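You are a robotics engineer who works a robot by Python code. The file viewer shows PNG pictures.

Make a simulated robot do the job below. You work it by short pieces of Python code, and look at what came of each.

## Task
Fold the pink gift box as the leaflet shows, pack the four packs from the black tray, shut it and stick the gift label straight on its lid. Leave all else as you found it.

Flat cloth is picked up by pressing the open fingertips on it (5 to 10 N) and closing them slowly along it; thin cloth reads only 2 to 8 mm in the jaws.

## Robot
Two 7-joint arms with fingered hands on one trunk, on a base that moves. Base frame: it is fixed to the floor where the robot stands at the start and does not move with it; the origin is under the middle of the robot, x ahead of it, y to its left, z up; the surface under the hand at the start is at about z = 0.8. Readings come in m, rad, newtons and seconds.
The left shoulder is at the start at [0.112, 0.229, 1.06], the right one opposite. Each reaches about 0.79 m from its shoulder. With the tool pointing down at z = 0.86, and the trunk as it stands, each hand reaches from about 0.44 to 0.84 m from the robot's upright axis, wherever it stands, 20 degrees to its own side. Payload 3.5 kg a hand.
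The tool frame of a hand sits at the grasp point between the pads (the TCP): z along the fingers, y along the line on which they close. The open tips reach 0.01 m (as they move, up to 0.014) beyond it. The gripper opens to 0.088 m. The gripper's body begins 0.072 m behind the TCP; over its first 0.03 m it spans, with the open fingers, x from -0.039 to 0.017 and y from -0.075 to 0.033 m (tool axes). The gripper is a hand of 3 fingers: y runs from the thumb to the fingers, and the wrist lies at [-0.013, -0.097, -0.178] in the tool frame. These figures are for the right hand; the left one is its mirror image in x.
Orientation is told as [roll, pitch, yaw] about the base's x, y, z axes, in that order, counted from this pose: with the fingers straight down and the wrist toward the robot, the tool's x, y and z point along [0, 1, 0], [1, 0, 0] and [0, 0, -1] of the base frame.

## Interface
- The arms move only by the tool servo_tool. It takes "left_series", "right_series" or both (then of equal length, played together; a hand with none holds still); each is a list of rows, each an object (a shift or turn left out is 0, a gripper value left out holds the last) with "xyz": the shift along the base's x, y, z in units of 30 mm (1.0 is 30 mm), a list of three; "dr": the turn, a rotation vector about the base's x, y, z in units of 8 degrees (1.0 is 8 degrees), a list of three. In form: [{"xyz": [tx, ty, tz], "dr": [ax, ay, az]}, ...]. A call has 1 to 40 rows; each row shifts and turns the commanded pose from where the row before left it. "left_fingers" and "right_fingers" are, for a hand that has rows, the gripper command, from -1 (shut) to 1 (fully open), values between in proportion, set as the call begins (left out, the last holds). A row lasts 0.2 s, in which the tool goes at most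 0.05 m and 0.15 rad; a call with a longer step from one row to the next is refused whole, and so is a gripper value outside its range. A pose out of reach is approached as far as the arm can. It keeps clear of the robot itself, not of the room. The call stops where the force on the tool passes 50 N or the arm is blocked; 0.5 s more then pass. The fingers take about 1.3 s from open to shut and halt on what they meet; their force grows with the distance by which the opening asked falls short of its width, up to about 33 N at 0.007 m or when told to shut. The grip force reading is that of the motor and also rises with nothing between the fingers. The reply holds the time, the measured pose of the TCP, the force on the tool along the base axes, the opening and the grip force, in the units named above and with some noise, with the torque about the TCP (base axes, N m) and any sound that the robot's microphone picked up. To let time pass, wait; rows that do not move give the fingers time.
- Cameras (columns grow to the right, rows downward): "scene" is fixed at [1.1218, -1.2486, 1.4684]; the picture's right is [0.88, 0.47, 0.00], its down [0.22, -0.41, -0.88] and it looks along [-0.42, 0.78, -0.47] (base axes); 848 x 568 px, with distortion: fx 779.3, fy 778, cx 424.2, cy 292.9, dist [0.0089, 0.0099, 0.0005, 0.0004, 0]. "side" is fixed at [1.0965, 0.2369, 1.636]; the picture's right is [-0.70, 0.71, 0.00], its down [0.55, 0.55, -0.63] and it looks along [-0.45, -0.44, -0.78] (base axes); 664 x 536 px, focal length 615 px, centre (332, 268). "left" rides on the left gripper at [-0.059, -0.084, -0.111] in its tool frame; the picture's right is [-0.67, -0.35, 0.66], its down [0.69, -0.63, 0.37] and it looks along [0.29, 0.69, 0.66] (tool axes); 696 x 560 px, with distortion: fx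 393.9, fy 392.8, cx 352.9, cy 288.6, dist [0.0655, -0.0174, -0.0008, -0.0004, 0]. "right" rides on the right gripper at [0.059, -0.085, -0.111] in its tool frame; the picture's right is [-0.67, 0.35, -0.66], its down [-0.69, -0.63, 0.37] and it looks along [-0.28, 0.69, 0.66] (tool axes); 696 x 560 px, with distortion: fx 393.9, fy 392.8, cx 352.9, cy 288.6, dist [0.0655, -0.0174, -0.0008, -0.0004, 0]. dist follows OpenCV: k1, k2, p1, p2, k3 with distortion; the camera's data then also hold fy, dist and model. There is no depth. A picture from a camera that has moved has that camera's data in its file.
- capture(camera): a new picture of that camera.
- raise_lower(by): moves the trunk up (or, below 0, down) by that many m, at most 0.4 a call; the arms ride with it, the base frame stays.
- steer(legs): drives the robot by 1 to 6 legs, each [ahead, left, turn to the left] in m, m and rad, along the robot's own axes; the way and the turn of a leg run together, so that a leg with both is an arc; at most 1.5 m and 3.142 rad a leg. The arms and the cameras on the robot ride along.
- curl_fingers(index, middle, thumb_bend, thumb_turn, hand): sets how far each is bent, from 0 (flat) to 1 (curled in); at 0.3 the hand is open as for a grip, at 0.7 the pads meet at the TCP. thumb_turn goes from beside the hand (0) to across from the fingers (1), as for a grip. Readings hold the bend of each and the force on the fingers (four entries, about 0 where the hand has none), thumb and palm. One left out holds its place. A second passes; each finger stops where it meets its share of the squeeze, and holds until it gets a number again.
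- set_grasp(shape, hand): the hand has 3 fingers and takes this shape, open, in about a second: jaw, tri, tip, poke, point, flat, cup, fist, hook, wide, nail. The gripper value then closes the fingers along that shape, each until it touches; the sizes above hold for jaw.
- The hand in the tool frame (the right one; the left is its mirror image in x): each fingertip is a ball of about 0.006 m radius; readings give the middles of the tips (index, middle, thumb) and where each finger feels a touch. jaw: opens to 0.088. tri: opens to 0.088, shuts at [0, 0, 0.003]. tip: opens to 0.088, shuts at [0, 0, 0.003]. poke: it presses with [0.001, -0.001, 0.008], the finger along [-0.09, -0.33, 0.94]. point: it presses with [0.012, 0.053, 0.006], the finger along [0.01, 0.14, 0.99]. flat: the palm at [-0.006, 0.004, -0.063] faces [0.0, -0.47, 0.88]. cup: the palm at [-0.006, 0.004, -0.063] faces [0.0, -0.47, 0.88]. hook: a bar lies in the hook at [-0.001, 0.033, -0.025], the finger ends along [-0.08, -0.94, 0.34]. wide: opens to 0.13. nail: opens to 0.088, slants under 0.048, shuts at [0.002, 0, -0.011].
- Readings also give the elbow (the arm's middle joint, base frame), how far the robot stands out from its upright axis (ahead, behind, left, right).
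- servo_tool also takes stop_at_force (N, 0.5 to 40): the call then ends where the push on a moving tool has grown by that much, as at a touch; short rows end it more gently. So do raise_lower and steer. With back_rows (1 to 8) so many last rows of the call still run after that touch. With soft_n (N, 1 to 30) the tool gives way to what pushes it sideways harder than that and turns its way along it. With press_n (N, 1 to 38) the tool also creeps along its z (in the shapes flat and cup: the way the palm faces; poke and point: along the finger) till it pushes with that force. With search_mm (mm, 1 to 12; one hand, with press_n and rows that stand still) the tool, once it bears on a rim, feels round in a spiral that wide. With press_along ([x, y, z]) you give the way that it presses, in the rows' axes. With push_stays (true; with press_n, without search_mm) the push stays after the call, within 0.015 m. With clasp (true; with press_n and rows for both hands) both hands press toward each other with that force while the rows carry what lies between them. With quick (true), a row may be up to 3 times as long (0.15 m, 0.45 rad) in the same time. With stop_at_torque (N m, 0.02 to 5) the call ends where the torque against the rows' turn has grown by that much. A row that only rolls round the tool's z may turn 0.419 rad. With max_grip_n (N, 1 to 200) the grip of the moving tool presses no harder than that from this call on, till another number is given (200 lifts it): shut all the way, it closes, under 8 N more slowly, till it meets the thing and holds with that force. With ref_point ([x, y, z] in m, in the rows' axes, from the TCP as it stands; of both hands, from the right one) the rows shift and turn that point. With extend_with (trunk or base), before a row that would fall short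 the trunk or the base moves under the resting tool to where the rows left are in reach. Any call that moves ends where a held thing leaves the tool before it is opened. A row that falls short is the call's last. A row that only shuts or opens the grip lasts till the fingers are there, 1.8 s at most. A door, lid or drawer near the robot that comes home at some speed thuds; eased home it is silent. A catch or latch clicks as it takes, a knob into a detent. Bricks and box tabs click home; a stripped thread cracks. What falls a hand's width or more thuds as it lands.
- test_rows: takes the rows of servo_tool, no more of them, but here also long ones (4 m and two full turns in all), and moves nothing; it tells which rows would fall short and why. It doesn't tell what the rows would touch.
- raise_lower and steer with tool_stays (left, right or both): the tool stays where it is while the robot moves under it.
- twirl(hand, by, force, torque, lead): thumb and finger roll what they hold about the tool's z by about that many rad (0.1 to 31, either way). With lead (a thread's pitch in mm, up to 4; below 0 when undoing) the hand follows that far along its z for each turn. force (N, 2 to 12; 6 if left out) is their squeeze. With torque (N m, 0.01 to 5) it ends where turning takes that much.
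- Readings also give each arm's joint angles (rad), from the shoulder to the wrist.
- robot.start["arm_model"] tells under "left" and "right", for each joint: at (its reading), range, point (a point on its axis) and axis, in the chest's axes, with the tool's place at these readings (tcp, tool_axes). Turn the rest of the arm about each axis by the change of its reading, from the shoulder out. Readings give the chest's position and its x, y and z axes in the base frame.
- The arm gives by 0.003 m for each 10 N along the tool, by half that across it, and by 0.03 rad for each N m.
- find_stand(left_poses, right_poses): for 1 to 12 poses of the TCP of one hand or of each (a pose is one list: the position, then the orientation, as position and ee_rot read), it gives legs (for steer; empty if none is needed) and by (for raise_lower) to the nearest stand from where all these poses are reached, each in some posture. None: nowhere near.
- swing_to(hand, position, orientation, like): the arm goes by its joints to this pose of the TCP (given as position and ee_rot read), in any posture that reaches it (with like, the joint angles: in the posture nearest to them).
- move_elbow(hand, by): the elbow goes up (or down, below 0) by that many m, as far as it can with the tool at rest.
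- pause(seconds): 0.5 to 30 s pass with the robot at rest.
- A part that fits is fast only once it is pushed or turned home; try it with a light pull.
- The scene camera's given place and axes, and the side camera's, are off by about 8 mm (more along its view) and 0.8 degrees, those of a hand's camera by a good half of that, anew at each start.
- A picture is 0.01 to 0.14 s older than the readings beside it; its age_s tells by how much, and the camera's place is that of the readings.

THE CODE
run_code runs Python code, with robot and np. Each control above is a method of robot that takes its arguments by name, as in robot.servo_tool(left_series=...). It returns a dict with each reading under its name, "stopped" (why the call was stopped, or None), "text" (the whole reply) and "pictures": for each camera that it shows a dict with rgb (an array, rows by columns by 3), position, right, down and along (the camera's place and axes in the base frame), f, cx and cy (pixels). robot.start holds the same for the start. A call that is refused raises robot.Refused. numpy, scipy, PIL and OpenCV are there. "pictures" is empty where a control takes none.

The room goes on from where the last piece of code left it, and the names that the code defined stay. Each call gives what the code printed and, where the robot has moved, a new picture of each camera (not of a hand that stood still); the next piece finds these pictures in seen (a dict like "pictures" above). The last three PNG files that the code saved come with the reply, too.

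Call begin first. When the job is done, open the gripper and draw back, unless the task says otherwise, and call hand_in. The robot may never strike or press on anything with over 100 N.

Request:
begin()

```text
The code runs in /workdir/runs/start0.
time: 0.0
left_position: [0.4596, -0.0895, 1.0971]
left_ee_rot: [0.001, 0.003, 0.0]
left_wrist_force: [0.2, -0.1, 0.0]
left_ft_torque: [0.0, -0.01, 0.0]
left_gripper_width: 0.0876
left_gripper_force: 0.1
left_shape: jaw
left_bend: [0.3, 0.3, 0.3, 0.97]
left_finger forces: [0.0, 0.0, 0.0, 0.1, 0.0, 0.0]
left_fingertips: [[-0.005, 0.049, 0.0026], [0.009, 0.0498, 0.003], [-0.0004, -0.0499, 0.0009]]
left_joint angles: [2.663, 0.602, -1.546, 1.616, -1.934, 1.756, -2.121]
left_elbow: [0.318, 0.2117, 1.2808]
right_position: [0.3254, -0.4517, 0.968]
right_ee_rot: [-0.001, 0.003, 0.001]
right_wrist_force: [0.3, -0.4, 0.2]
right_ft_torque: [-0.01, -0.03, 0.01]
right_gripper_width: 0.0876
right_gripper_force: 0.0
right_shape: jaw
right_bend: [0.3, 0.3, 0.3, 0.97]
right_finger forces: [0.0, 0.0, 0.1, 0.0, 0.0, 0.1]
right_fingertips: [[0.005, 0.0492, 0.002], [-0.0099, 0.0501, 0.0034], [0.0003, -0.0496, 0.0012]]
right_joint angles: [-1.014, 1.227, 1.578, 2.318, 2.114, -1.381, 0.672]
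right_elbow: [-0.0509, -0.5068, 1.076]
trunk travel left (down, up): [-0.125, 0.33]
robot x, y, heading: [-0.0004, -0.0002, -0.002]
stands out: [0.523, 0.238, 0.291, 0.577]
chest position: [0.0579, -0.0024, 1.0391]
chest axes: [[0.9588, 0.0005, -0.284], [0.0, 1.0, 0.0019], [0.284, -0.0018, 0.9588]]
at 0 s; pictures: scene, right, left, side
```

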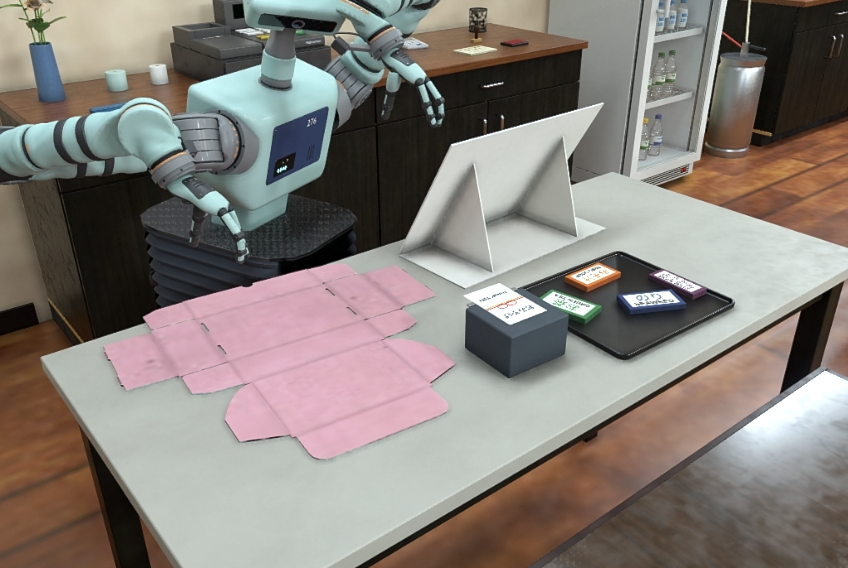

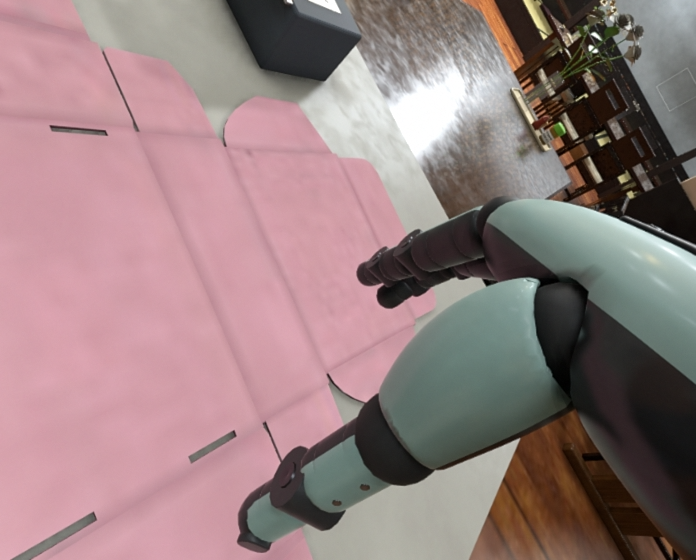

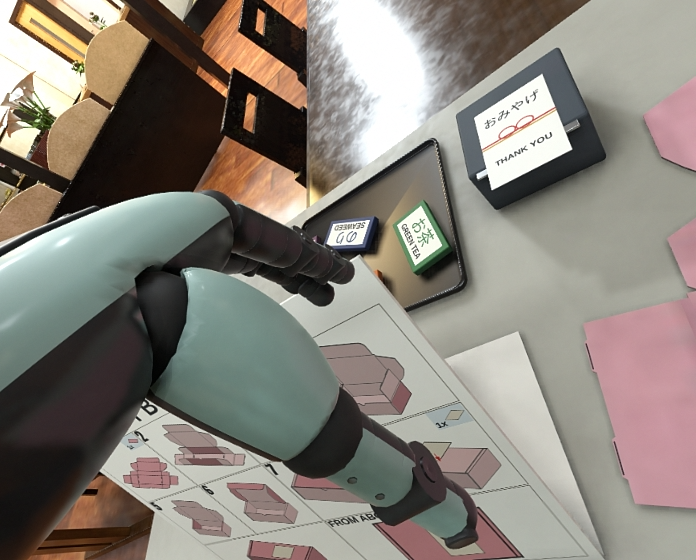

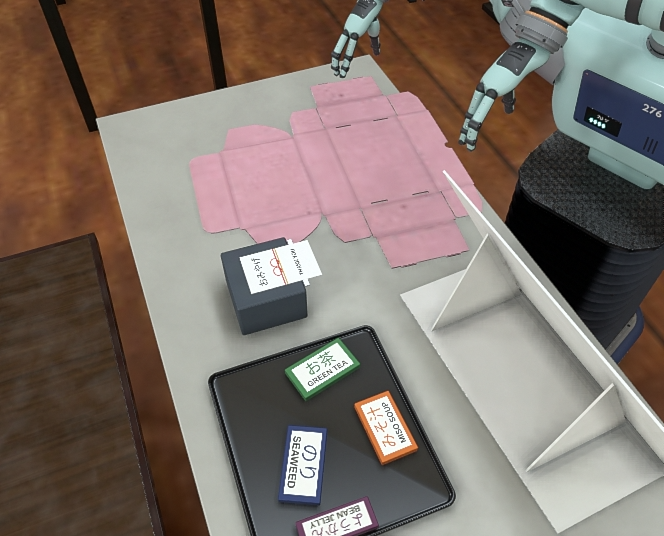

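```python
import numpy as np, cv2, json, os
from PIL import Image
print(robot.start.keys())
for k,v in robot.start['pictures'].items():
    print(k,{a:(b if a!='rgb' else b.shape) for a,b in v.items()})
print(robot.start['arm_model'])
print([m for m in dir(robot) if not m.startswith('_')])
print(os.getcwd(), os.listdir('.'))
```

```text
dict_keys(['stopped', 'text', 'time', 'left_position', 'left_ee_rot', 'left_wrist_force', 'left_ft_torque', 'left_gripper_width', 'left_gripper_force', 'left_shape', 'left_bend', 'left_finger forces', 'left_fingertips', 'left_joint angles', 'left_elbow', 'right_position', 'right_ee_rot', 'right_wrist_force', 'right_ft_torque', 'right_gripper_width', 'right_gripper_force', 'right_shape', 'right_bend', 'right_finger forces', 'right_fingertips', 'right_joint angles', 'right_elbow', 'trunk travel left (down, up)', 'robot x, y, heading', 'stands out', 'chest position', 'chest axes', 'pictures', 'arm_model'])
scene {'position': array([ 1.1218, -1.2486,  1.4684]), 'right': array([0.8804, 0.4742, 0.    ]), 'down': array([ 0.2232, -0.4143, -0.8823]), 'along': array([-0.4184,  0.7768, -0.4706]), 'f': 779.3, 'cx': 424.2, 'cy': 292.9, 'fy': 778.0, 'dist': array([0.0089, 0.0099, 0.0005, 0.0004, 0.    ]), 'model': 'radial', 'age_s': 0.059, 'rgb': (568, 848, 3)}
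right {'position': array([ 0.2398, -0.3931,  1.0785]), 'right': array([ 0.3485, -0.6701,  0.6553]), 'down': array([-0.6307, -0.6849, -0.365 ]), 'along': array([ 0.6934, -0.2861, -0.6613]), 'f': 393.9, 'cx': 352.9, 'cy': 288.6, 'fy': 392.8, 'dist': array([ 0.0655, -0.0174, -0.0008, -0.0004,  0.    ]), 'model': 'radial', 'age_s': 0.042, 'rgb': (560, 696, 3)}
left {'position': array([ 0.3751, -0.1473,  1.2084]), 'right': array([-0.35  , -0.6693, -0.6555]), 'down': array([-0.6314,  0.6855, -0.3626]), 'along': array([ 0.692 ,  0.2869, -0.6625]), 'f': 393.9, 'cx': 352.9, 'cy': 288.6, 'fy': 392.8, 'dist': array([ 0.0655, -0.0174, -0.0008, -0.0004,  0.    ]), 'model': 'radial', 'age_s': 0.019, 'rgb': (560, 696, 3)}
side {'position': array([1.0965, 0.2369, 1.636 ]), 'right': array([-0.7047,  0.7095,  0.    ]), 'down': array([ 0.5516,  0.5479, -0.6289]), 'along': array([-0.4462, -0.4432, -0.7775]), 'f': 614.8, 'cx': 332.0, 'cy': 268.0, 'age_s': 0.116, 'rgb': (536, 664, 3)}
{'left': {'at': [2.66337, 0.60196, -1.54584, 1.61652, -1.934, 1.75563, -2.1204], 'range': [[-1.15192, 2.96706], [-0.40143, 2.56563], [-2.56563, 2.56563], [0.03491, 2.51327], [-2.86234, 2.86234], [-2.86234, 2.86234], [-3.00197, 3.00197]], 'point': [[0.037, 0.1749, 0.0003], [0.0461, 0.2313, 0.0361], [0.0856, 0.2344, 0.1173], [0.181, 0.2131, 0.3063], [0.2024, 0.1219, 0.3269], [0.2207, -0.0713, 0.3156], [0.2649, -0.0714, 0.283]], 'axis': [[0.0003, -0.9559, -0.2938], [-0.8891, -0.1347, 0.4375], [-0.437, -0.035, -0.8988], [0.8922, 0.11, -0.438], [-0.0941, 0.9939, 0.058], [0.036, 0.4548, 0.8899], [-0.8048, 0.0023, 0.5935]], 'slides': [False, False, False, False, False, False, False], 'tcp': [0.3643, -0.0845, 0.1729], 'tool_axes': [[0.0007, 1.0, -0.0028], [0.9584, 0.0001, 0.2856], [0.2856, -0.0029, -0.9584]]}, 'right':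 {'at': [-1.01491, 1.22732, 1.5783, 2.31815, 2.11429, -1.37986, 0.6723], 'range': [[-1.15192, 2.96706], [-0.40143, 2.56563], [-2.56563, 2.56563], [0.03491, 2.51327], [-2.86234, 2.86234], [-2.86234, 2.86234], [-3.00197, 3.00197]], 'point': [[0.0369, -0.1711, 0.0009], [0.0199, -0.2357, 0.01], [-0.0262, -0.3131, 0.004], [-0.1142, -0.5068, 0.0071], [-0.0349, -0.5103, 0.0609], [0.1286, -0.4606, 0.1537], [0.1728, -0.4607, 0.121]], 'axis': [[-0.0013, -0.9548, 0.2972], [-0.5298, 0.2528, 0.8096], [-0.51, -0.8577, -0.0659], [-0.5348, 0.2561, 0.8052], [0.8408, 0.2559, 0.4771], [0.7222, -0.6776, 0.139], [0.8046, -0.0025, -0.5939]], 'slides': [False, False, False, False, False, False, False], 'tcp': [0.2721, -0.4485, 0.0108], 'tool_axes': [[0.0007, 1.0, -0.0032], [0.9585, 0.0002, 0.2851], [0.2851, -0.0032, -0.9585]]}}
['Refused', 'start']
/workdir/runs/start0 ['now.json', '.link', '.new', '.mark', '.shown', 'printed.txt', 'pics']
at 0 s; pictures: none, as the robot has not moved
```

```python
from scipy.spatial.transform import Rotation as Rot
P0=robot.start['pictures']
def camK(c):
    return np.array([[c['f'],0,c['cx']],[0,c.get('fy',c['f']),c['cy']],[0,0,1.]]), np.array(c.get('dist',np.zeros(5)),float)
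def camR(c):
    R=np.array([c['right'],c['down'],c['along']],float)
    u,s,vt=np.linalg.svd(R); return u@vt
def proj(c,P):
    P=np.atleast_2d(np.array(P,float)); K,d=camK(c)
    X=(P-c['position'])@camR(c).T
    z=np.maximum(X[:,2],1e-4)
    x=X[:,0]/z;y=X[:,1]/z;r2=np.minimum(x*x+y*y,2.5)
    k=1+d[0]*r2+d[1]*r2*r2
    xd=x*k+2*d[2]*x*y+d[3]*(r2+2*x*x); yd=y*k+d[2]*(r2+2*y*y)+2*d[3]*x*y
    return np.stack([K[0,0]*xd+K[0,2],K[1,1]*yd+K[1,2]],1)
def ray(c,uv):
    K,d=camK(c)
    p=cv2.undistortPoints(np.array(uv,float).reshape(-1,1,2),K,d).reshape(-1,2)
    r=np.c_[p,np.ones(len(p))]@camR(c)
    return r/np.linalg.norm(r,axis=1,keepdims=True)
def onz(c,uv,z):
    r=ray(c,uv); t=(z-c['position'][2])/r[:,2]
    return c['position']+r*t[:,None]
def tri(obs):
    A=np.zeros((3,3));b=np.zeros(3)
    for c,uv in obs:
        r=ray(c,uv)[0];M=np.eye(3)-np.outer(r,r);A+=M;b+=M@c['position']
    X=np.linalg.solve(A,b)
    return X,[round(float(np.linalg.norm(proj(c,X)[0]-uv)),1) for c,uv in obs]
def topview(c,z,xr,yr,res=0.001,grid=0.05):
    # picture: up = +x, left = +y
    xs=np.arange(xr[1],xr[0],-res);ys=np.arange(yr[1],yr[0],-res)
    X,Y=np.meshgrid(xs,ys,indexing='ij')
    uv=proj(c,np.c_[X.ravel(),Y.ravel(),np.full(X.size,z)]).astype(np.float32)
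    im=cv2.remap(np.ascontiguousarray(c['rgb']),uv[:,0].reshape(X.shape),uv[:,1].reshape(X.shape),cv2.INTER_CUBIC)
    if grid:
        for x in np.arange(np.ceil(xr[0]/grid)*grid,xr[1],grid):
            r=int(round((xr[1]-x)/res)); cv2.putText(im,'%.2f'%x,(2,r-2),0,0.4,(0,0,255),1)
            for y in np.arange(np.ceil(yr[0]/grid)*grid,yr[1],grid):
                cc=int(round((yr[1]-y)/res)); cv2.drawMarker(im,(cc,r),(0,0,255),cv2.MARKER_CROSS,7,1)
        for y in np.arange(np.ceil(yr[0]/grid)*grid,yr[1],grid):
            cc=int(round((yr[1]-y)/res)); cv2.putText(im,'%.2f'%y,(cc-18,12),0,0.4,(0,0,255),1)
    return im
def save(im,name): Image.fromarray(np.ascontiguousarray(im)).save(name+'.png')
def crop(c,box,s=3,name='crop'):
    im=c['rgb'] if isinstance(c,dict) else c
    x0,y0,x1,y1=box
    o=cv2.resize(im[y0:y1,x0:x1],None,fx=s,fy=s,interpolation=cv2.INTER_CUBIC)
    if name: save(o,name)
    return o
save(topview(P0['scene'],0.8,(0.2,0.95),(-0.85,0.45)),'t1')
save(topview(P0['side'],0.8,(0.2,0.95),(-0.85,0.45)),'t2')
save(topview(P0['right'],0.8,(0.2,0.95),(-0.85,0.45)),'t3')
```

```text
at 0 s; pictures: t1.png, t2.png, t3.png
```

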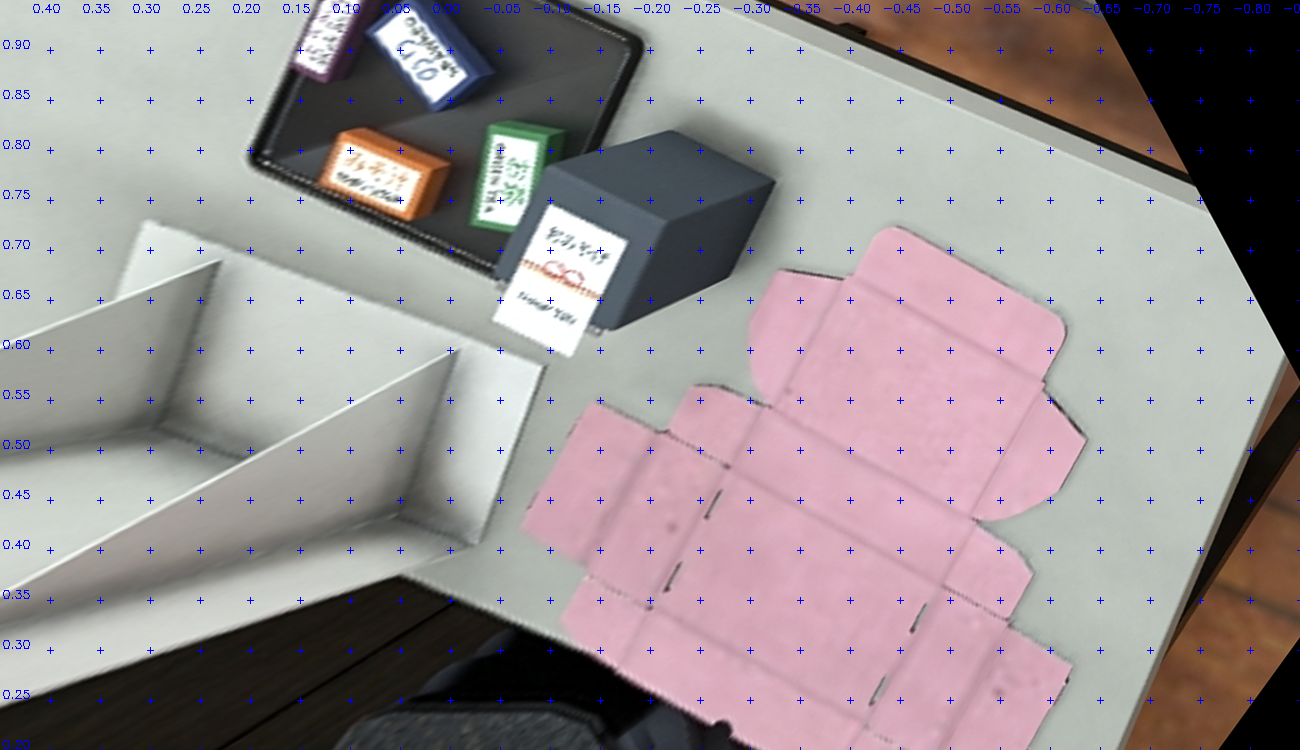

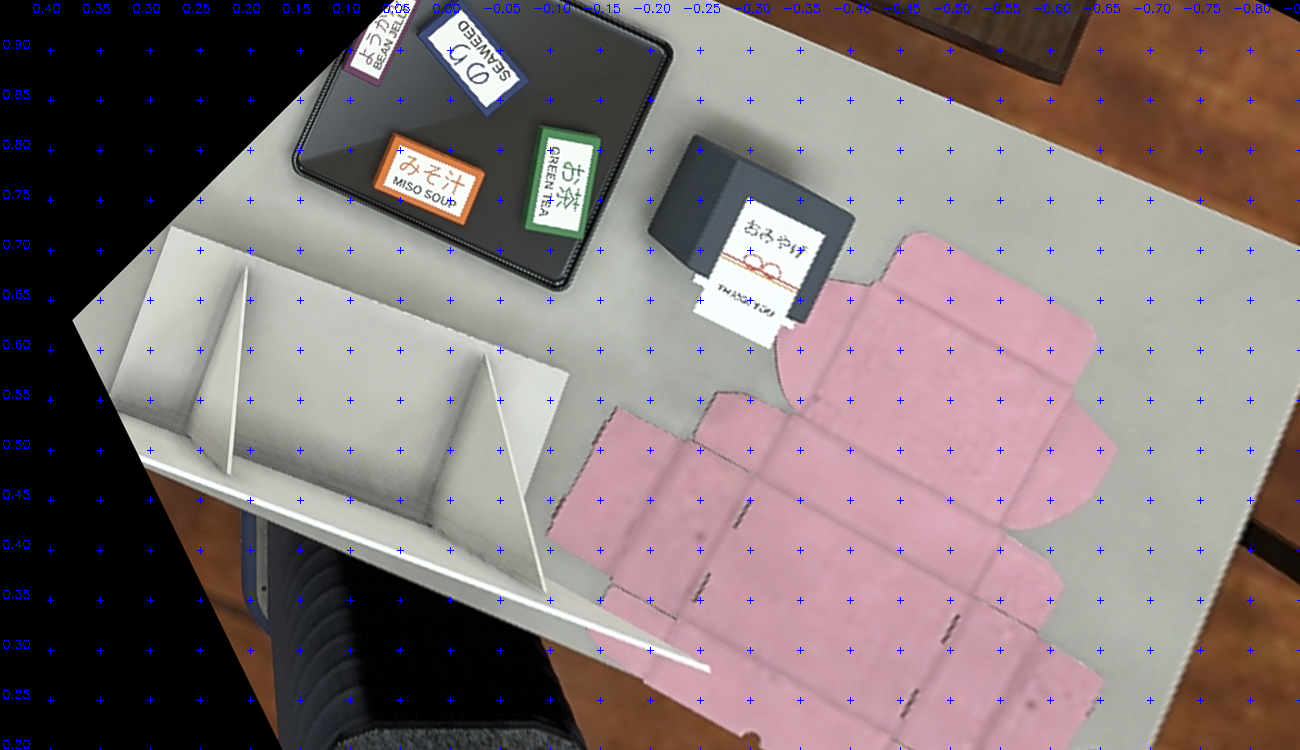

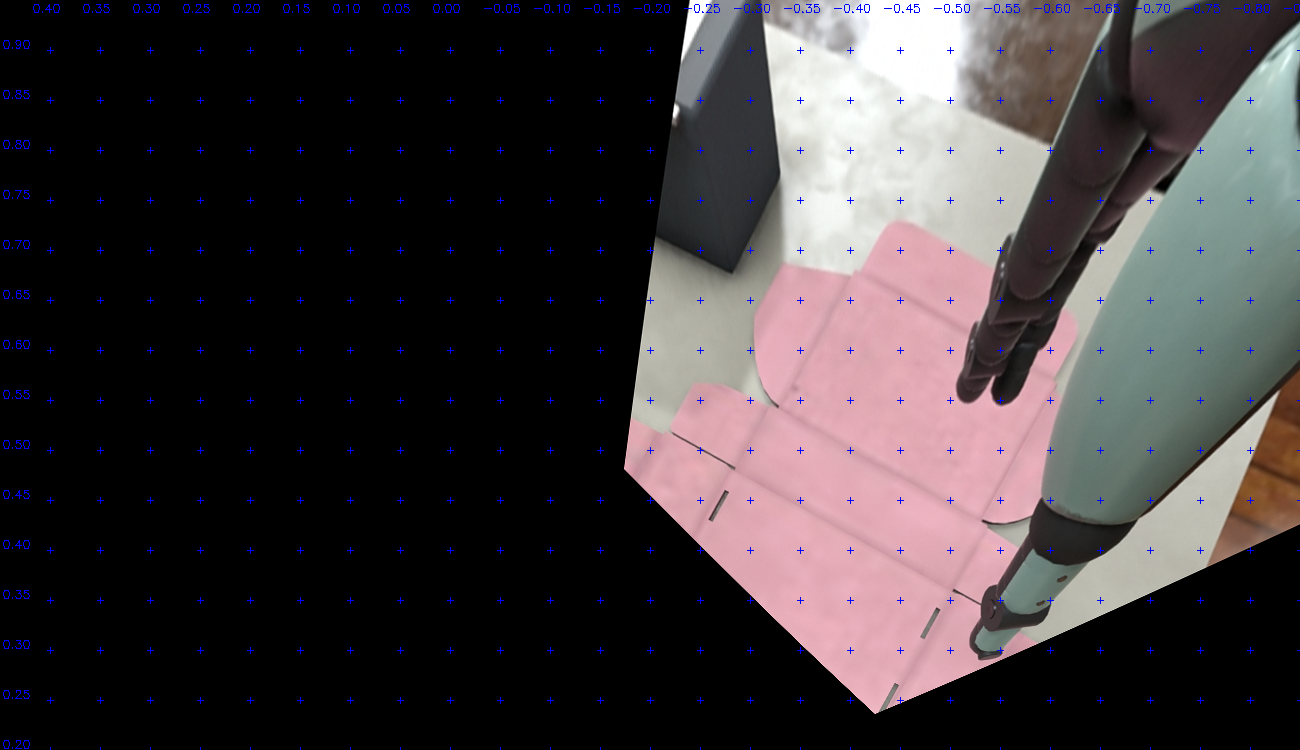

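```python
S,D=P0['scene'],P0['side']
print('leaflet top near',tri([(S,(452,144)),(D,(444,171))]))
print('leaflet base back right',tri([(S,(466,288)),(D,(400,295))]))
print('leaflet base back left',tri([(S,(605,227)),(D,(558,532))]))
print('table corner',tri([(S,(41,356)),(D,(371,55))]))
print('leaflet front right',onz(S,[(400,253)],0.80))
print('leaflet top far', onz(S,[(603,103)],1.05))
R0=np.array([[0,1,0],[1,0,0],[0,0,-1.]]).T
def rpy2R(r): return Rot.from_euler('xyz',r).as_matrix()@R0
def R2rpy(R): return Rot.from_matrix(R@R0.T).as_euler('xyz')
last=robot.start
def upd(r):
    global last
    last=r
    return r
def pose(h,r=None):
    r=r or last
    return np.array(r[h+'_position'],float), rpy2R(r[h+'_ee_rot'])
def rep(r=None,hs=('left','right')):
    r=r or last
    print('t',r['time'],'stopped',r['stopped'])
    for h in hs:
        print(h,r[h+'_position'],r[h+'_ee_rot'],'F',r[h+'_wrist_force'],'w',r[h+'_gripper_width'],'g',r[h+'_gripper_force'],'ff',r[h+'_finger forces'])
    for l in r['text'].split('\n'):
        k=l.split(':')[0]
        if k not in robot.start and l.strip(): print('  >',l)
print(robot.start['text'])
```

```text
leaflet top near (array([ 0.55106184, -0.0943282 ,  1.07184485]), [2.1, 2.7])
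leaflet base back right (array([ 0.59074454, -0.1100166 ,  0.812842  ]), [2.5, 2.8])
leaflet base back left (array([0.73243353, 0.27853134, 0.81379257]), [1.6, 2.6])
table corner (array([ 0.10024922, -0.62456279,  0.8106246 ]), [4.1, 2.7])
leaflet front right [[ 0.40336931 -0.01767672  0.8       ]]
leaflet top far [[0.67772064 0.36741461 1.05      ]]
time: 0.0
left_position: [0.4596, -0.0895, 1.0971]
left_ee_rot: [0.001, 0.003, 0.0]
left_wrist_force: [0.2, -0.1, 0.0]
left_ft_torque: [0.0, -0.01, 0.0]
left_gripper_width: 0.0876
left_gripper_force: 0.1
left_shape: jaw
left_bend: [0.3, 0.3, 0.3, 0.97]
left_finger forces: [0.0, 0.0, 0.0, 0.1, 0.0, 0.0]
left_fingertips: [[-0.005, 0.049, 0.0026], [0.009, 0.0498, 0.003], [-0.0004, -0.0499, 0.0009]]
left_joint angles: [2.663, 0.602, -1.546, 1.616, -1.934, 1.756, -2.121]
left_elbow: [0.318, 0.2117, 1.2808]
right_position: [0.3254, -0.4517, 0.968]
right_ee_rot: [-0.001, 0.003, 0.001]
right_wrist_force: [0.3, -0.4, 0.2]
right_ft_torque: [-0.01, -0.03, 0.01]
right_gripper_width: 0.0876
right_gripper_force: 0.0
right_shape: jaw
right_bend: [0.3, 0.3, 0.3, 0.97]
right_finger forces: [0.0, 0.0, 0.1, 0.0, 0.0, 0.1]
right_fingertips: [[0.005, 0.0492, 0.002], [-0.0099, 0.0501, 0.0034], [0.0003, -0.0496, 0.0012]]
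right_joint angles: [-1.014, 1.227, 1.578, 2.318, 2.114, -1.381, 0.672]
right_elbow: [-0.0509, -0.5068, 1.076]
trunk travel left (down, up): [-0.125, 0.33]
robot x, y, heading: [-0.0004, -0.0002, -0.002]
stands out: [0.523, 0.238, 0.291, 0.577]
chest position: [0.0579, -0.0024, 1.0391]
chest axes: [[0.9588, 0.0005, -0.284], [0.0, 1.0, 0.0019], [0.284, -0.0018, 0.9588]]
at 0 s; pictures: none, as the robot has not moved
```

```python
def mkrows(p0,Ra,p1,Rb,step=0.03,astep=0.12,n=None):
    dp=np.array(p1,float)-p0; rv=Rot.from_matrix(Rb@Ra.T).as_rotvec()
    if n is None: n=max(1,int(np.ceil(max(np.linalg.norm(dp)/step,np.linalg.norm(rv)/astep))))
    return [{'xyz':(dp/n/0.03).tolist(),'dr':(rv/n/np.radians(8)).tolist()} for _ in range(n)]
def pathrows(h,wps,step=0.03,astep=0.12):
    p,R=pose(h); rows=[]
    for w in wps:
        p1=p if w[0] is None else np.array(w[0],float); R1=R if w[1] is None else w[1]
        rows+=mkrows(p,R,p1,R1,step,astep); p,R=p1,R1
    return rows
def go(h,p=None,R=None,step=0.03,astep=0.12,g=None,wps=None,**kw):
    rows=pathrows(h,wps or [(p,R)],step,astep)
    for i in range(0,len(rows),40):
        a={h+'_series':rows[i:i+40]}
        if g is not None: a[h+'_fingers']=g
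        r=upd(robot.servo_tool(**a,**kw))
        if r['stopped']: break
    return r
def test(h,wps):
    r=robot.test_rows(**{h+'_series':pathrows(h,wps,0.045,0.14)[:40]}); print(r['text']); return r
CAMT={'left':(np.array([-0.059,-0.084,-0.111]),np.array([[-0.67,-0.35,0.66],[0.69,-0.63,0.37],[0.29,0.69,0.66]])),
      'right':(np.array([0.059,-0.085,-0.111]),np.array([[-0.67,0.35,-0.66],[-0.69,-0.63,0.37],[-0.28,0.69,0.66]]))}
def rpyd(r,p,y): return rpy2R(np.radians([r,p,y]))
Rl=rpyd(0,-15,-25)
print(Rl@CAMT['left'][1][2], Rl@CAMT['left'][0])
wps=[((0.44,-0.08,1.14),None),((0.36,0.22,1.12),Rl)]
test('left',wps)
```

```text
[ 0.88141932 -0.09103298 -0.4589259 ] [-0.12450751 -0.00704049  0.08547697]
every row is in reach
left fingertips at the last pose, as now bent (base frame): [[0.4, 0.198, 1.133], [0.407, 0.21, 1.132], [0.315, 0.243, 1.108]]
at 0 s; pictures: scene, side
```

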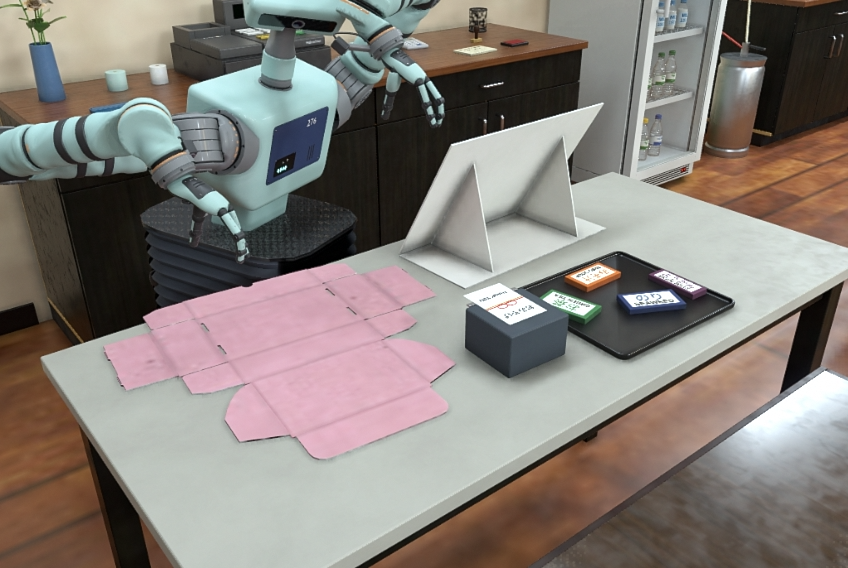

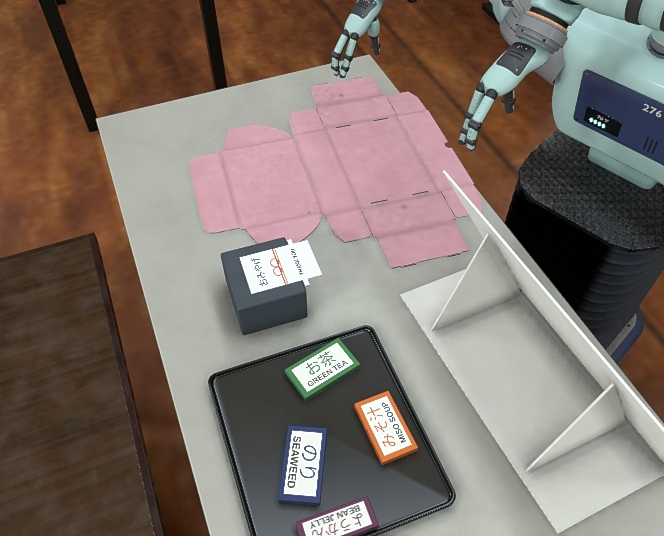

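```python
go('left',(0.44,-0.08,1.14))
upd(robot.set_grasp(shape='fist',hand='left'))
r=go('left',(0.42,0.26,1.10),rpyd(0,-8,-25))
rep()
```

```text
t 6.7 stopped None
left [0.4203, 0.2488, 1.1017] [-0.006, -0.144, -0.417] F [0.4, 0.6, -0.4] w 0.0806 g 0.1 ff [0.0, 0.0, 0.0, 0.1, 0.0, 0.0]
right [0.3245, -0.4517, 0.9682] [0.001, 0.003, 0.001] F [-1.0, -0.6, -0.4] w 0.0877 g 0.0 ff [0.0, 0.0, 0.0, 0.0, 0.0, 0.1]
  > left hand out of reach, approached as far as the arm can: row 12 (row 12: joint 7 at its end (1 is at the shoulder); short by 0.011 m and 0.017 rad)
  > left joints allow a turn about the tool's z of: [0.0, -5.934]
at 7 s; pictures: scene, left, side
```

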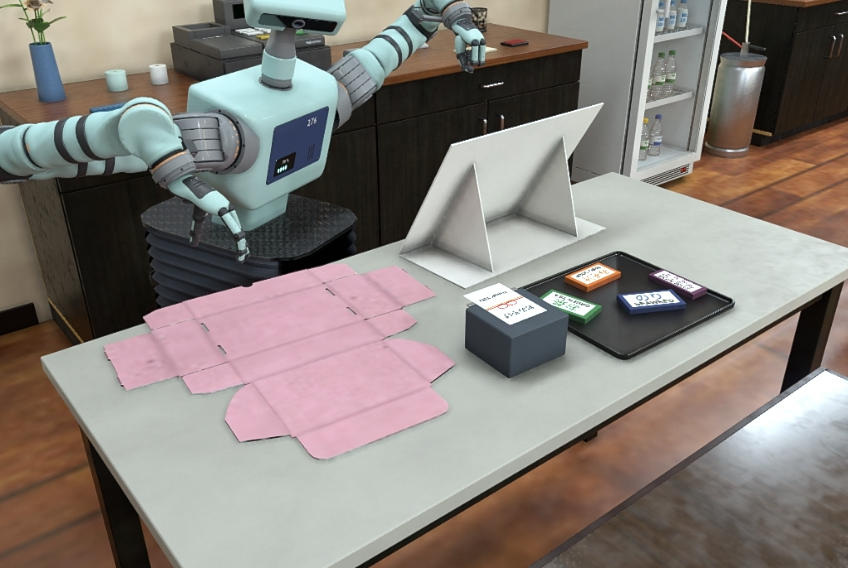

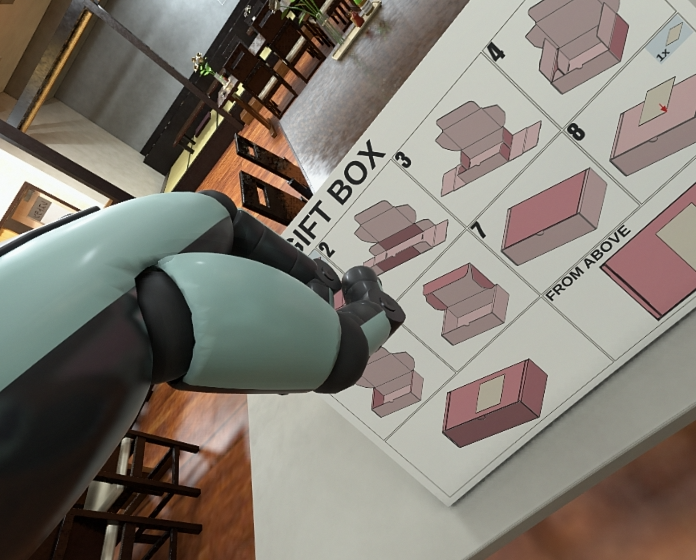

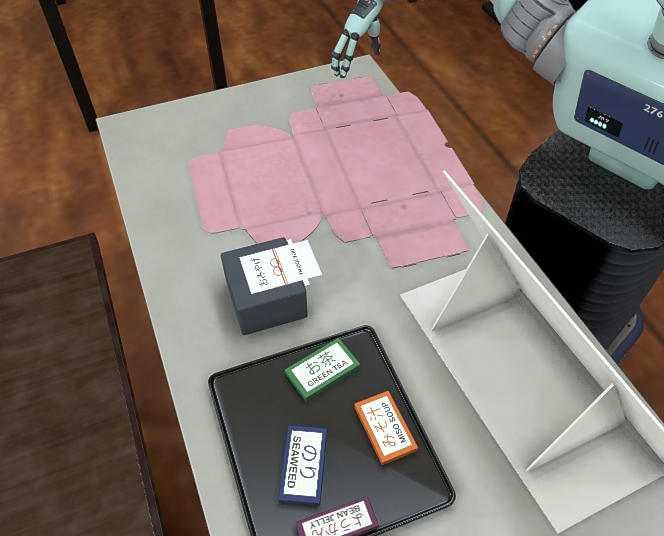

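```python
def planeview(c,O,U,V,w,h,res):
    us=np.arange(0,w,res);vs=np.arange(0,h,res)
    UU,VV=np.meshgrid(us,vs)
    P=O+UU.ravel()[:,None]*U+VV.ravel()[:,None]*V
    uv=proj(c,P).astype(np.float32)
    return cv2.remap(np.ascontiguousarray(c['rgb']),uv[:,0].reshape(UU.shape),uv[:,1].reshape(UU.shape),cv2.INTER_CUBIC)
def cap(n):
    r=robot.capture(camera=n); return r['pictures'][n]
LTR=np.array([0.551,-0.094,1.072]); LU=-np.array([0.343,0.939,0]); 
LV=np.array([0.43,-0.05,0.812])-LTR; LV-=LU*(LV@LU); LV/=np.linalg.norm(LV)
LO=LTR-LU*0.45-LV*0.02
c1=seen['left']
save(planeview(c1,LO,LU,LV,0.48,0.33,0.0004),'l1')
r=go('left',(0.47,0.16,1.02),rpyd(0,-8,-25)); rep()
c2=cap('left')
save(planeview(c2,LO,LU,LV,0.48,0.33,0.0004),'l2')
```

```text
t 8.4 stopped None
left [0.4687, 0.1604, 1.02] [-0.003, -0.137, -0.433] F [0.1, -0.3, 0.8] w 0.0806 g 0.0 ff [0.0, 0.0, 0.1, 0.0, 0.0, 0.1]
right [0.324, -0.4518, 0.9684] [0.001, 0.003, 0.001] F [-0.7, 0.2, -0.8] w 0.0877 g 0.0 ff [0.0, 0.1, 0.0, 0.1, 0.0, 0.1]
  > left joints allow a turn about the tool's z of: [0.349, -6.283]
at 8 s; pictures: scene, left, side, l1.png, l2.png
```

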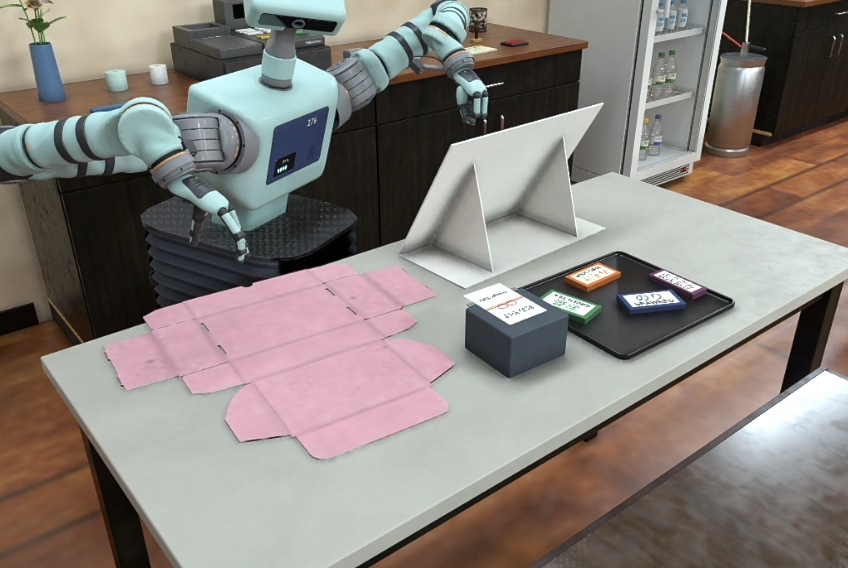

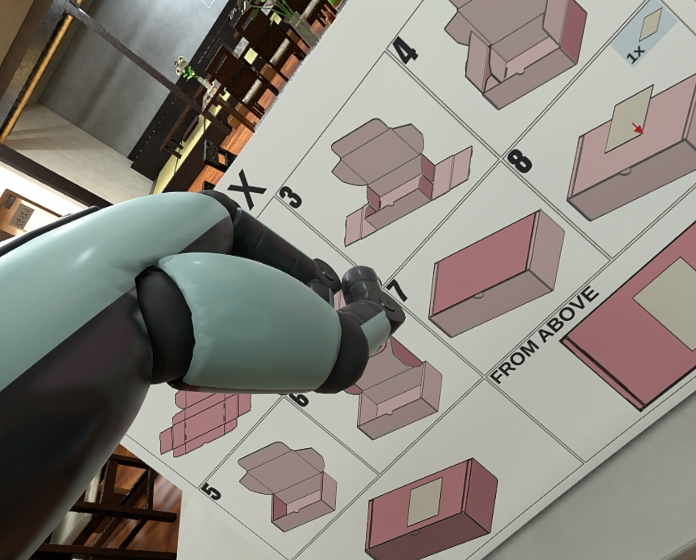

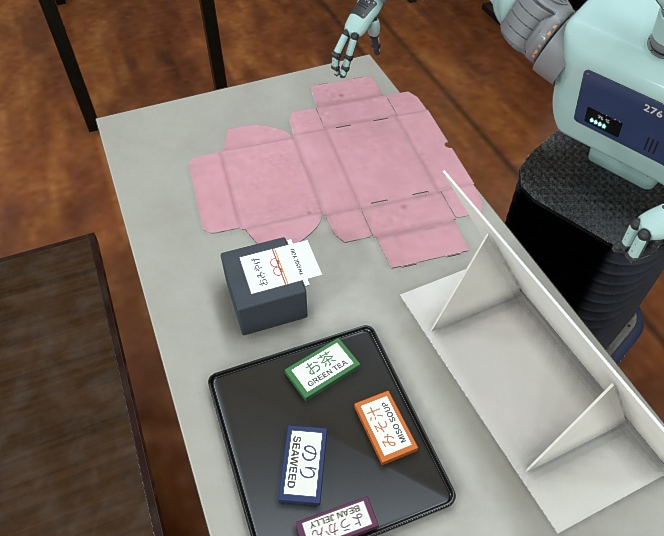

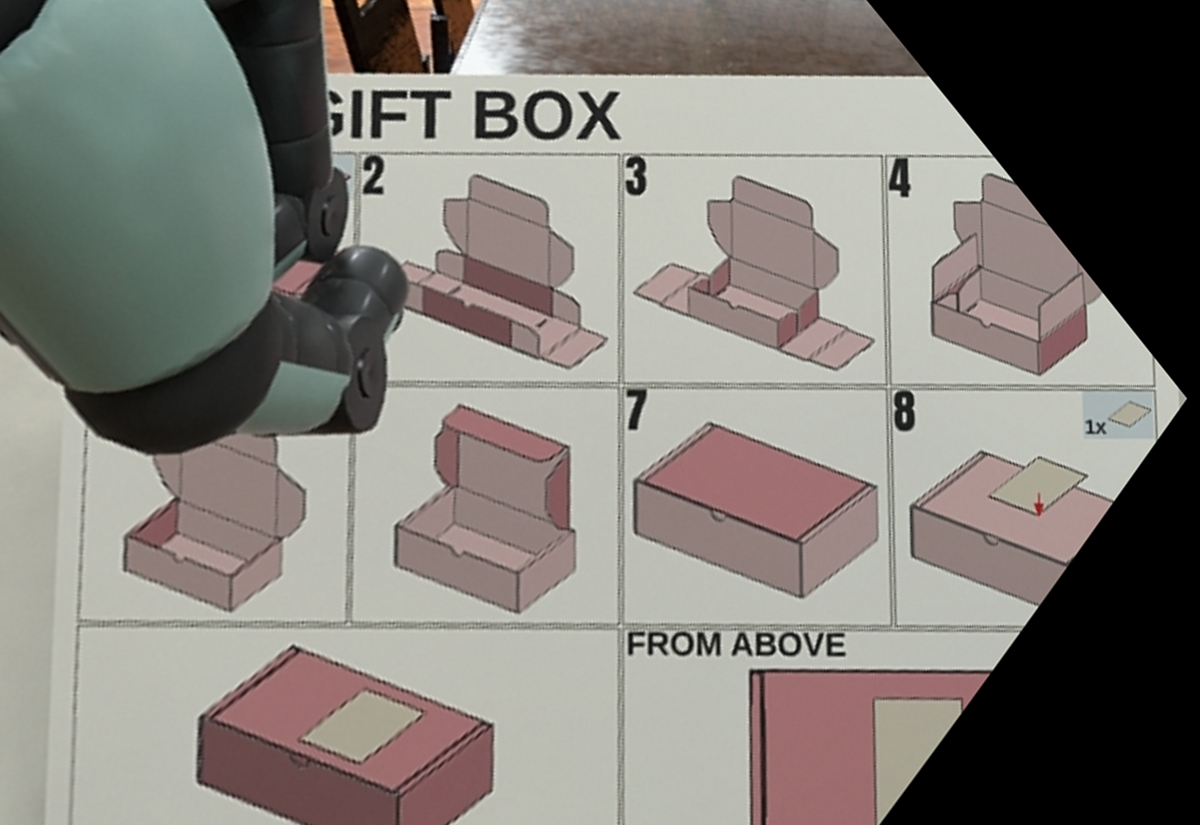

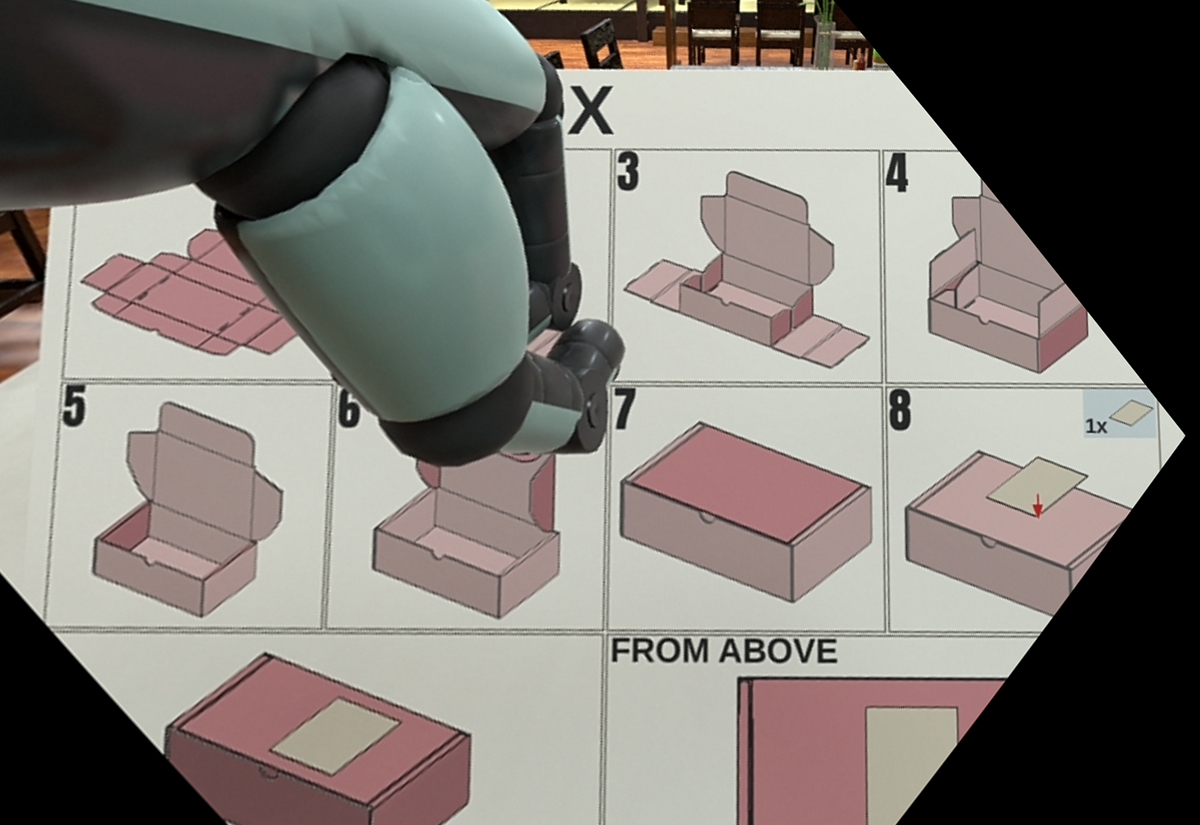

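```python
r=go('left',(0.43,0.04,0.98),rpyd(0,-2,-25)); rep()
c3=cap('left')
save(planeview(c3,LO+LV*0.04,LU,LV,0.50,0.36,0.0004),'l3')
```

```text
t 9.9 stopped None
left [0.4293, 0.0378, 0.9792] [0.004, -0.033, -0.437] F [0.0, 0.0, 0.0] w 0.0806 g 0.1 ff [0.0, 0.0, 0.0, 0.0, 0.0, 0.0]
right [0.3242, -0.4517, 0.9683] [-0.001, 0.003, 0.001] F [0.6, 0.5, 0.0] w 0.0877 g 0.1 ff [0.0, 0.0, 0.0, 0.0, 0.1, 0.0]
  > left joints allow a turn about the tool's z of: [0.698, -5.934]
at 10 s; pictures: scene, left, side, l3.png
```

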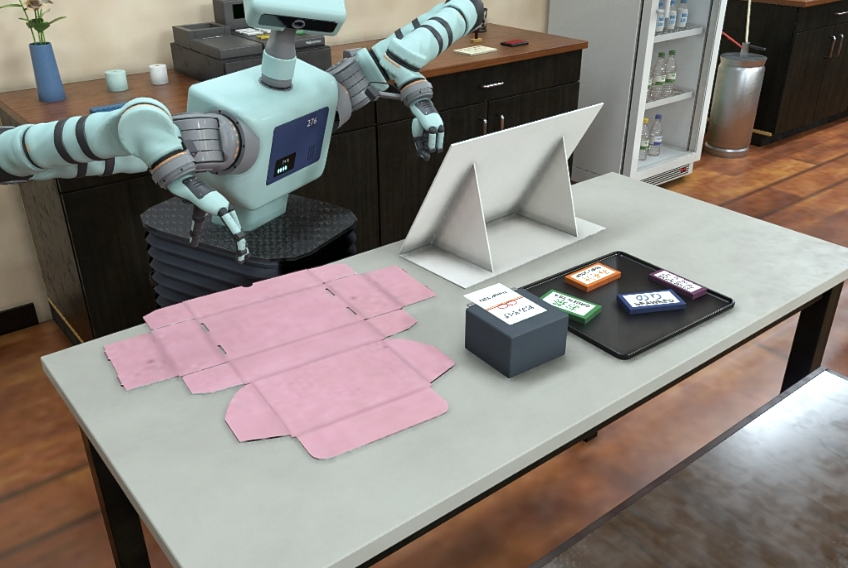

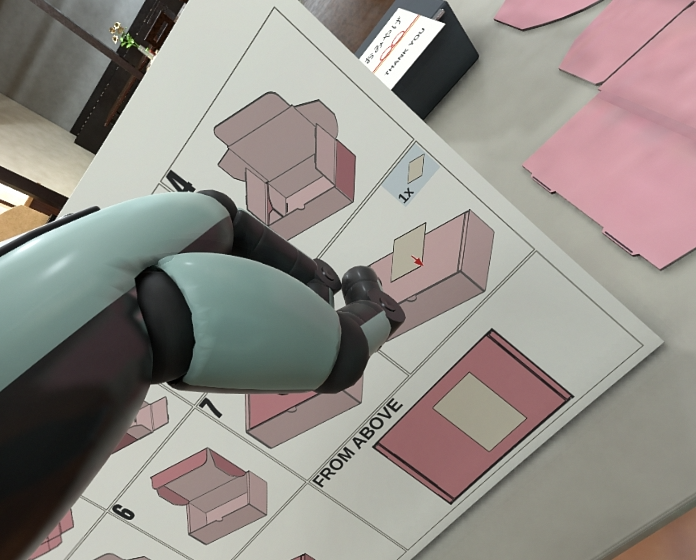

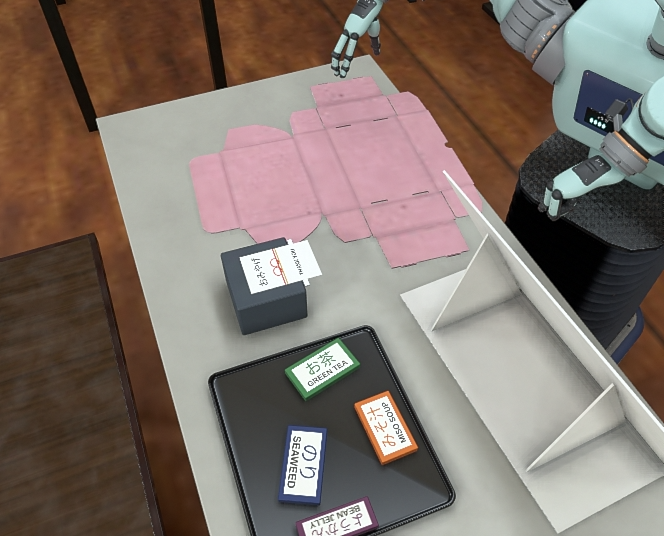

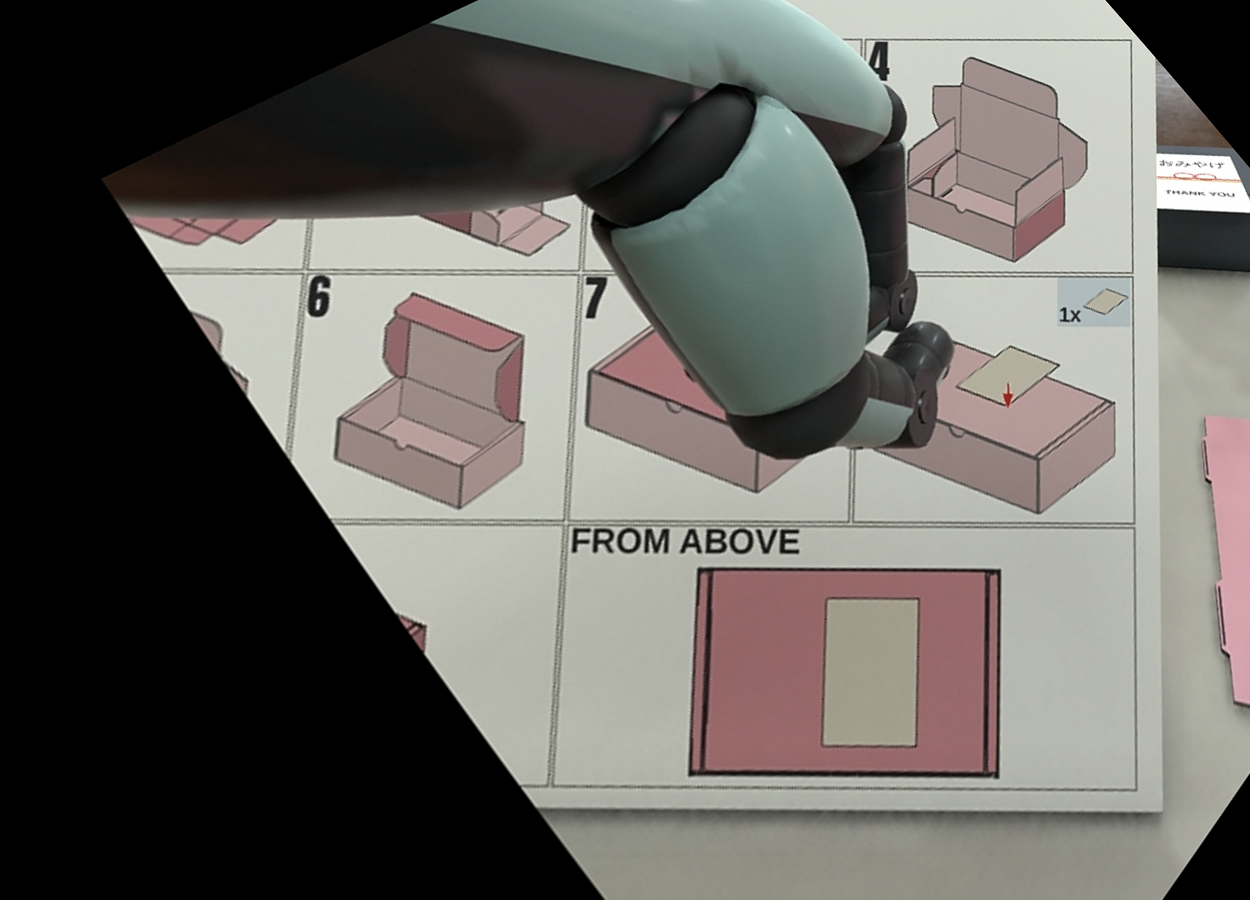

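```python
H=cv2.getPerspectiveTransform(np.float32([[698,569],[1000,571],[998,777],[690,774]]),np.float32([[0,1],[1,1],[1,0],[0,0]]))
print(cv2.perspectiveTransform(np.float32([[[826,598],[918,599],[916,746],[822,745]]]),H))
for uv in [(75,345),(100,335),(375,252),(548,200),(360,255)]:
    print(uv,onz(S,[uv],0.0))
for uv in [(0,115),(300,85),(587,43)]:
    print(uv,onz(S,[uv],0.88),onz(S,[uv],0.95))
crop(S,(90,240,480,480),3,'c1')
crop(D,(170,60,500,290),4,'c2')
save(topview(S,0.812,(0.05,0.85),(-0.8,0.1),0.0008),'t1')
```

```text
[[[0.427434   0.8606295 ]
  [0.73104346 0.8588969 ]
  [0.73295987 0.14431554]
  [0.42710572 0.14492711]]]
(75, 345) [[-1.08931101  0.24072255  0.        ]]
(100, 335) [[-1.06603859  0.33103177  0.        ]]
(375, 252) [[-0.55949703  1.41201891  0.        ]]
(548, 200) [[-1.05340033e-01  2.37574623e+00  2.22044605e-16]]
(360, 255) [[-0.6013585   1.35402118  0.        ]]
(0, 115) [[-0.94610207  0.09229307  0.88      ]] [[-0.7000906  -0.06722854  0.95      ]]
(300, 85) [[-0.42680223  0.78500618  0.88      ]] [[-0.24257015  0.54307478  0.95      ]]
(587, 43) [[0.160371  1.9163984 0.88     ]] [[0.27474903 1.53986902 0.95      ]]
at 10 s; pictures: c1.png, c2.png, t1.png
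```

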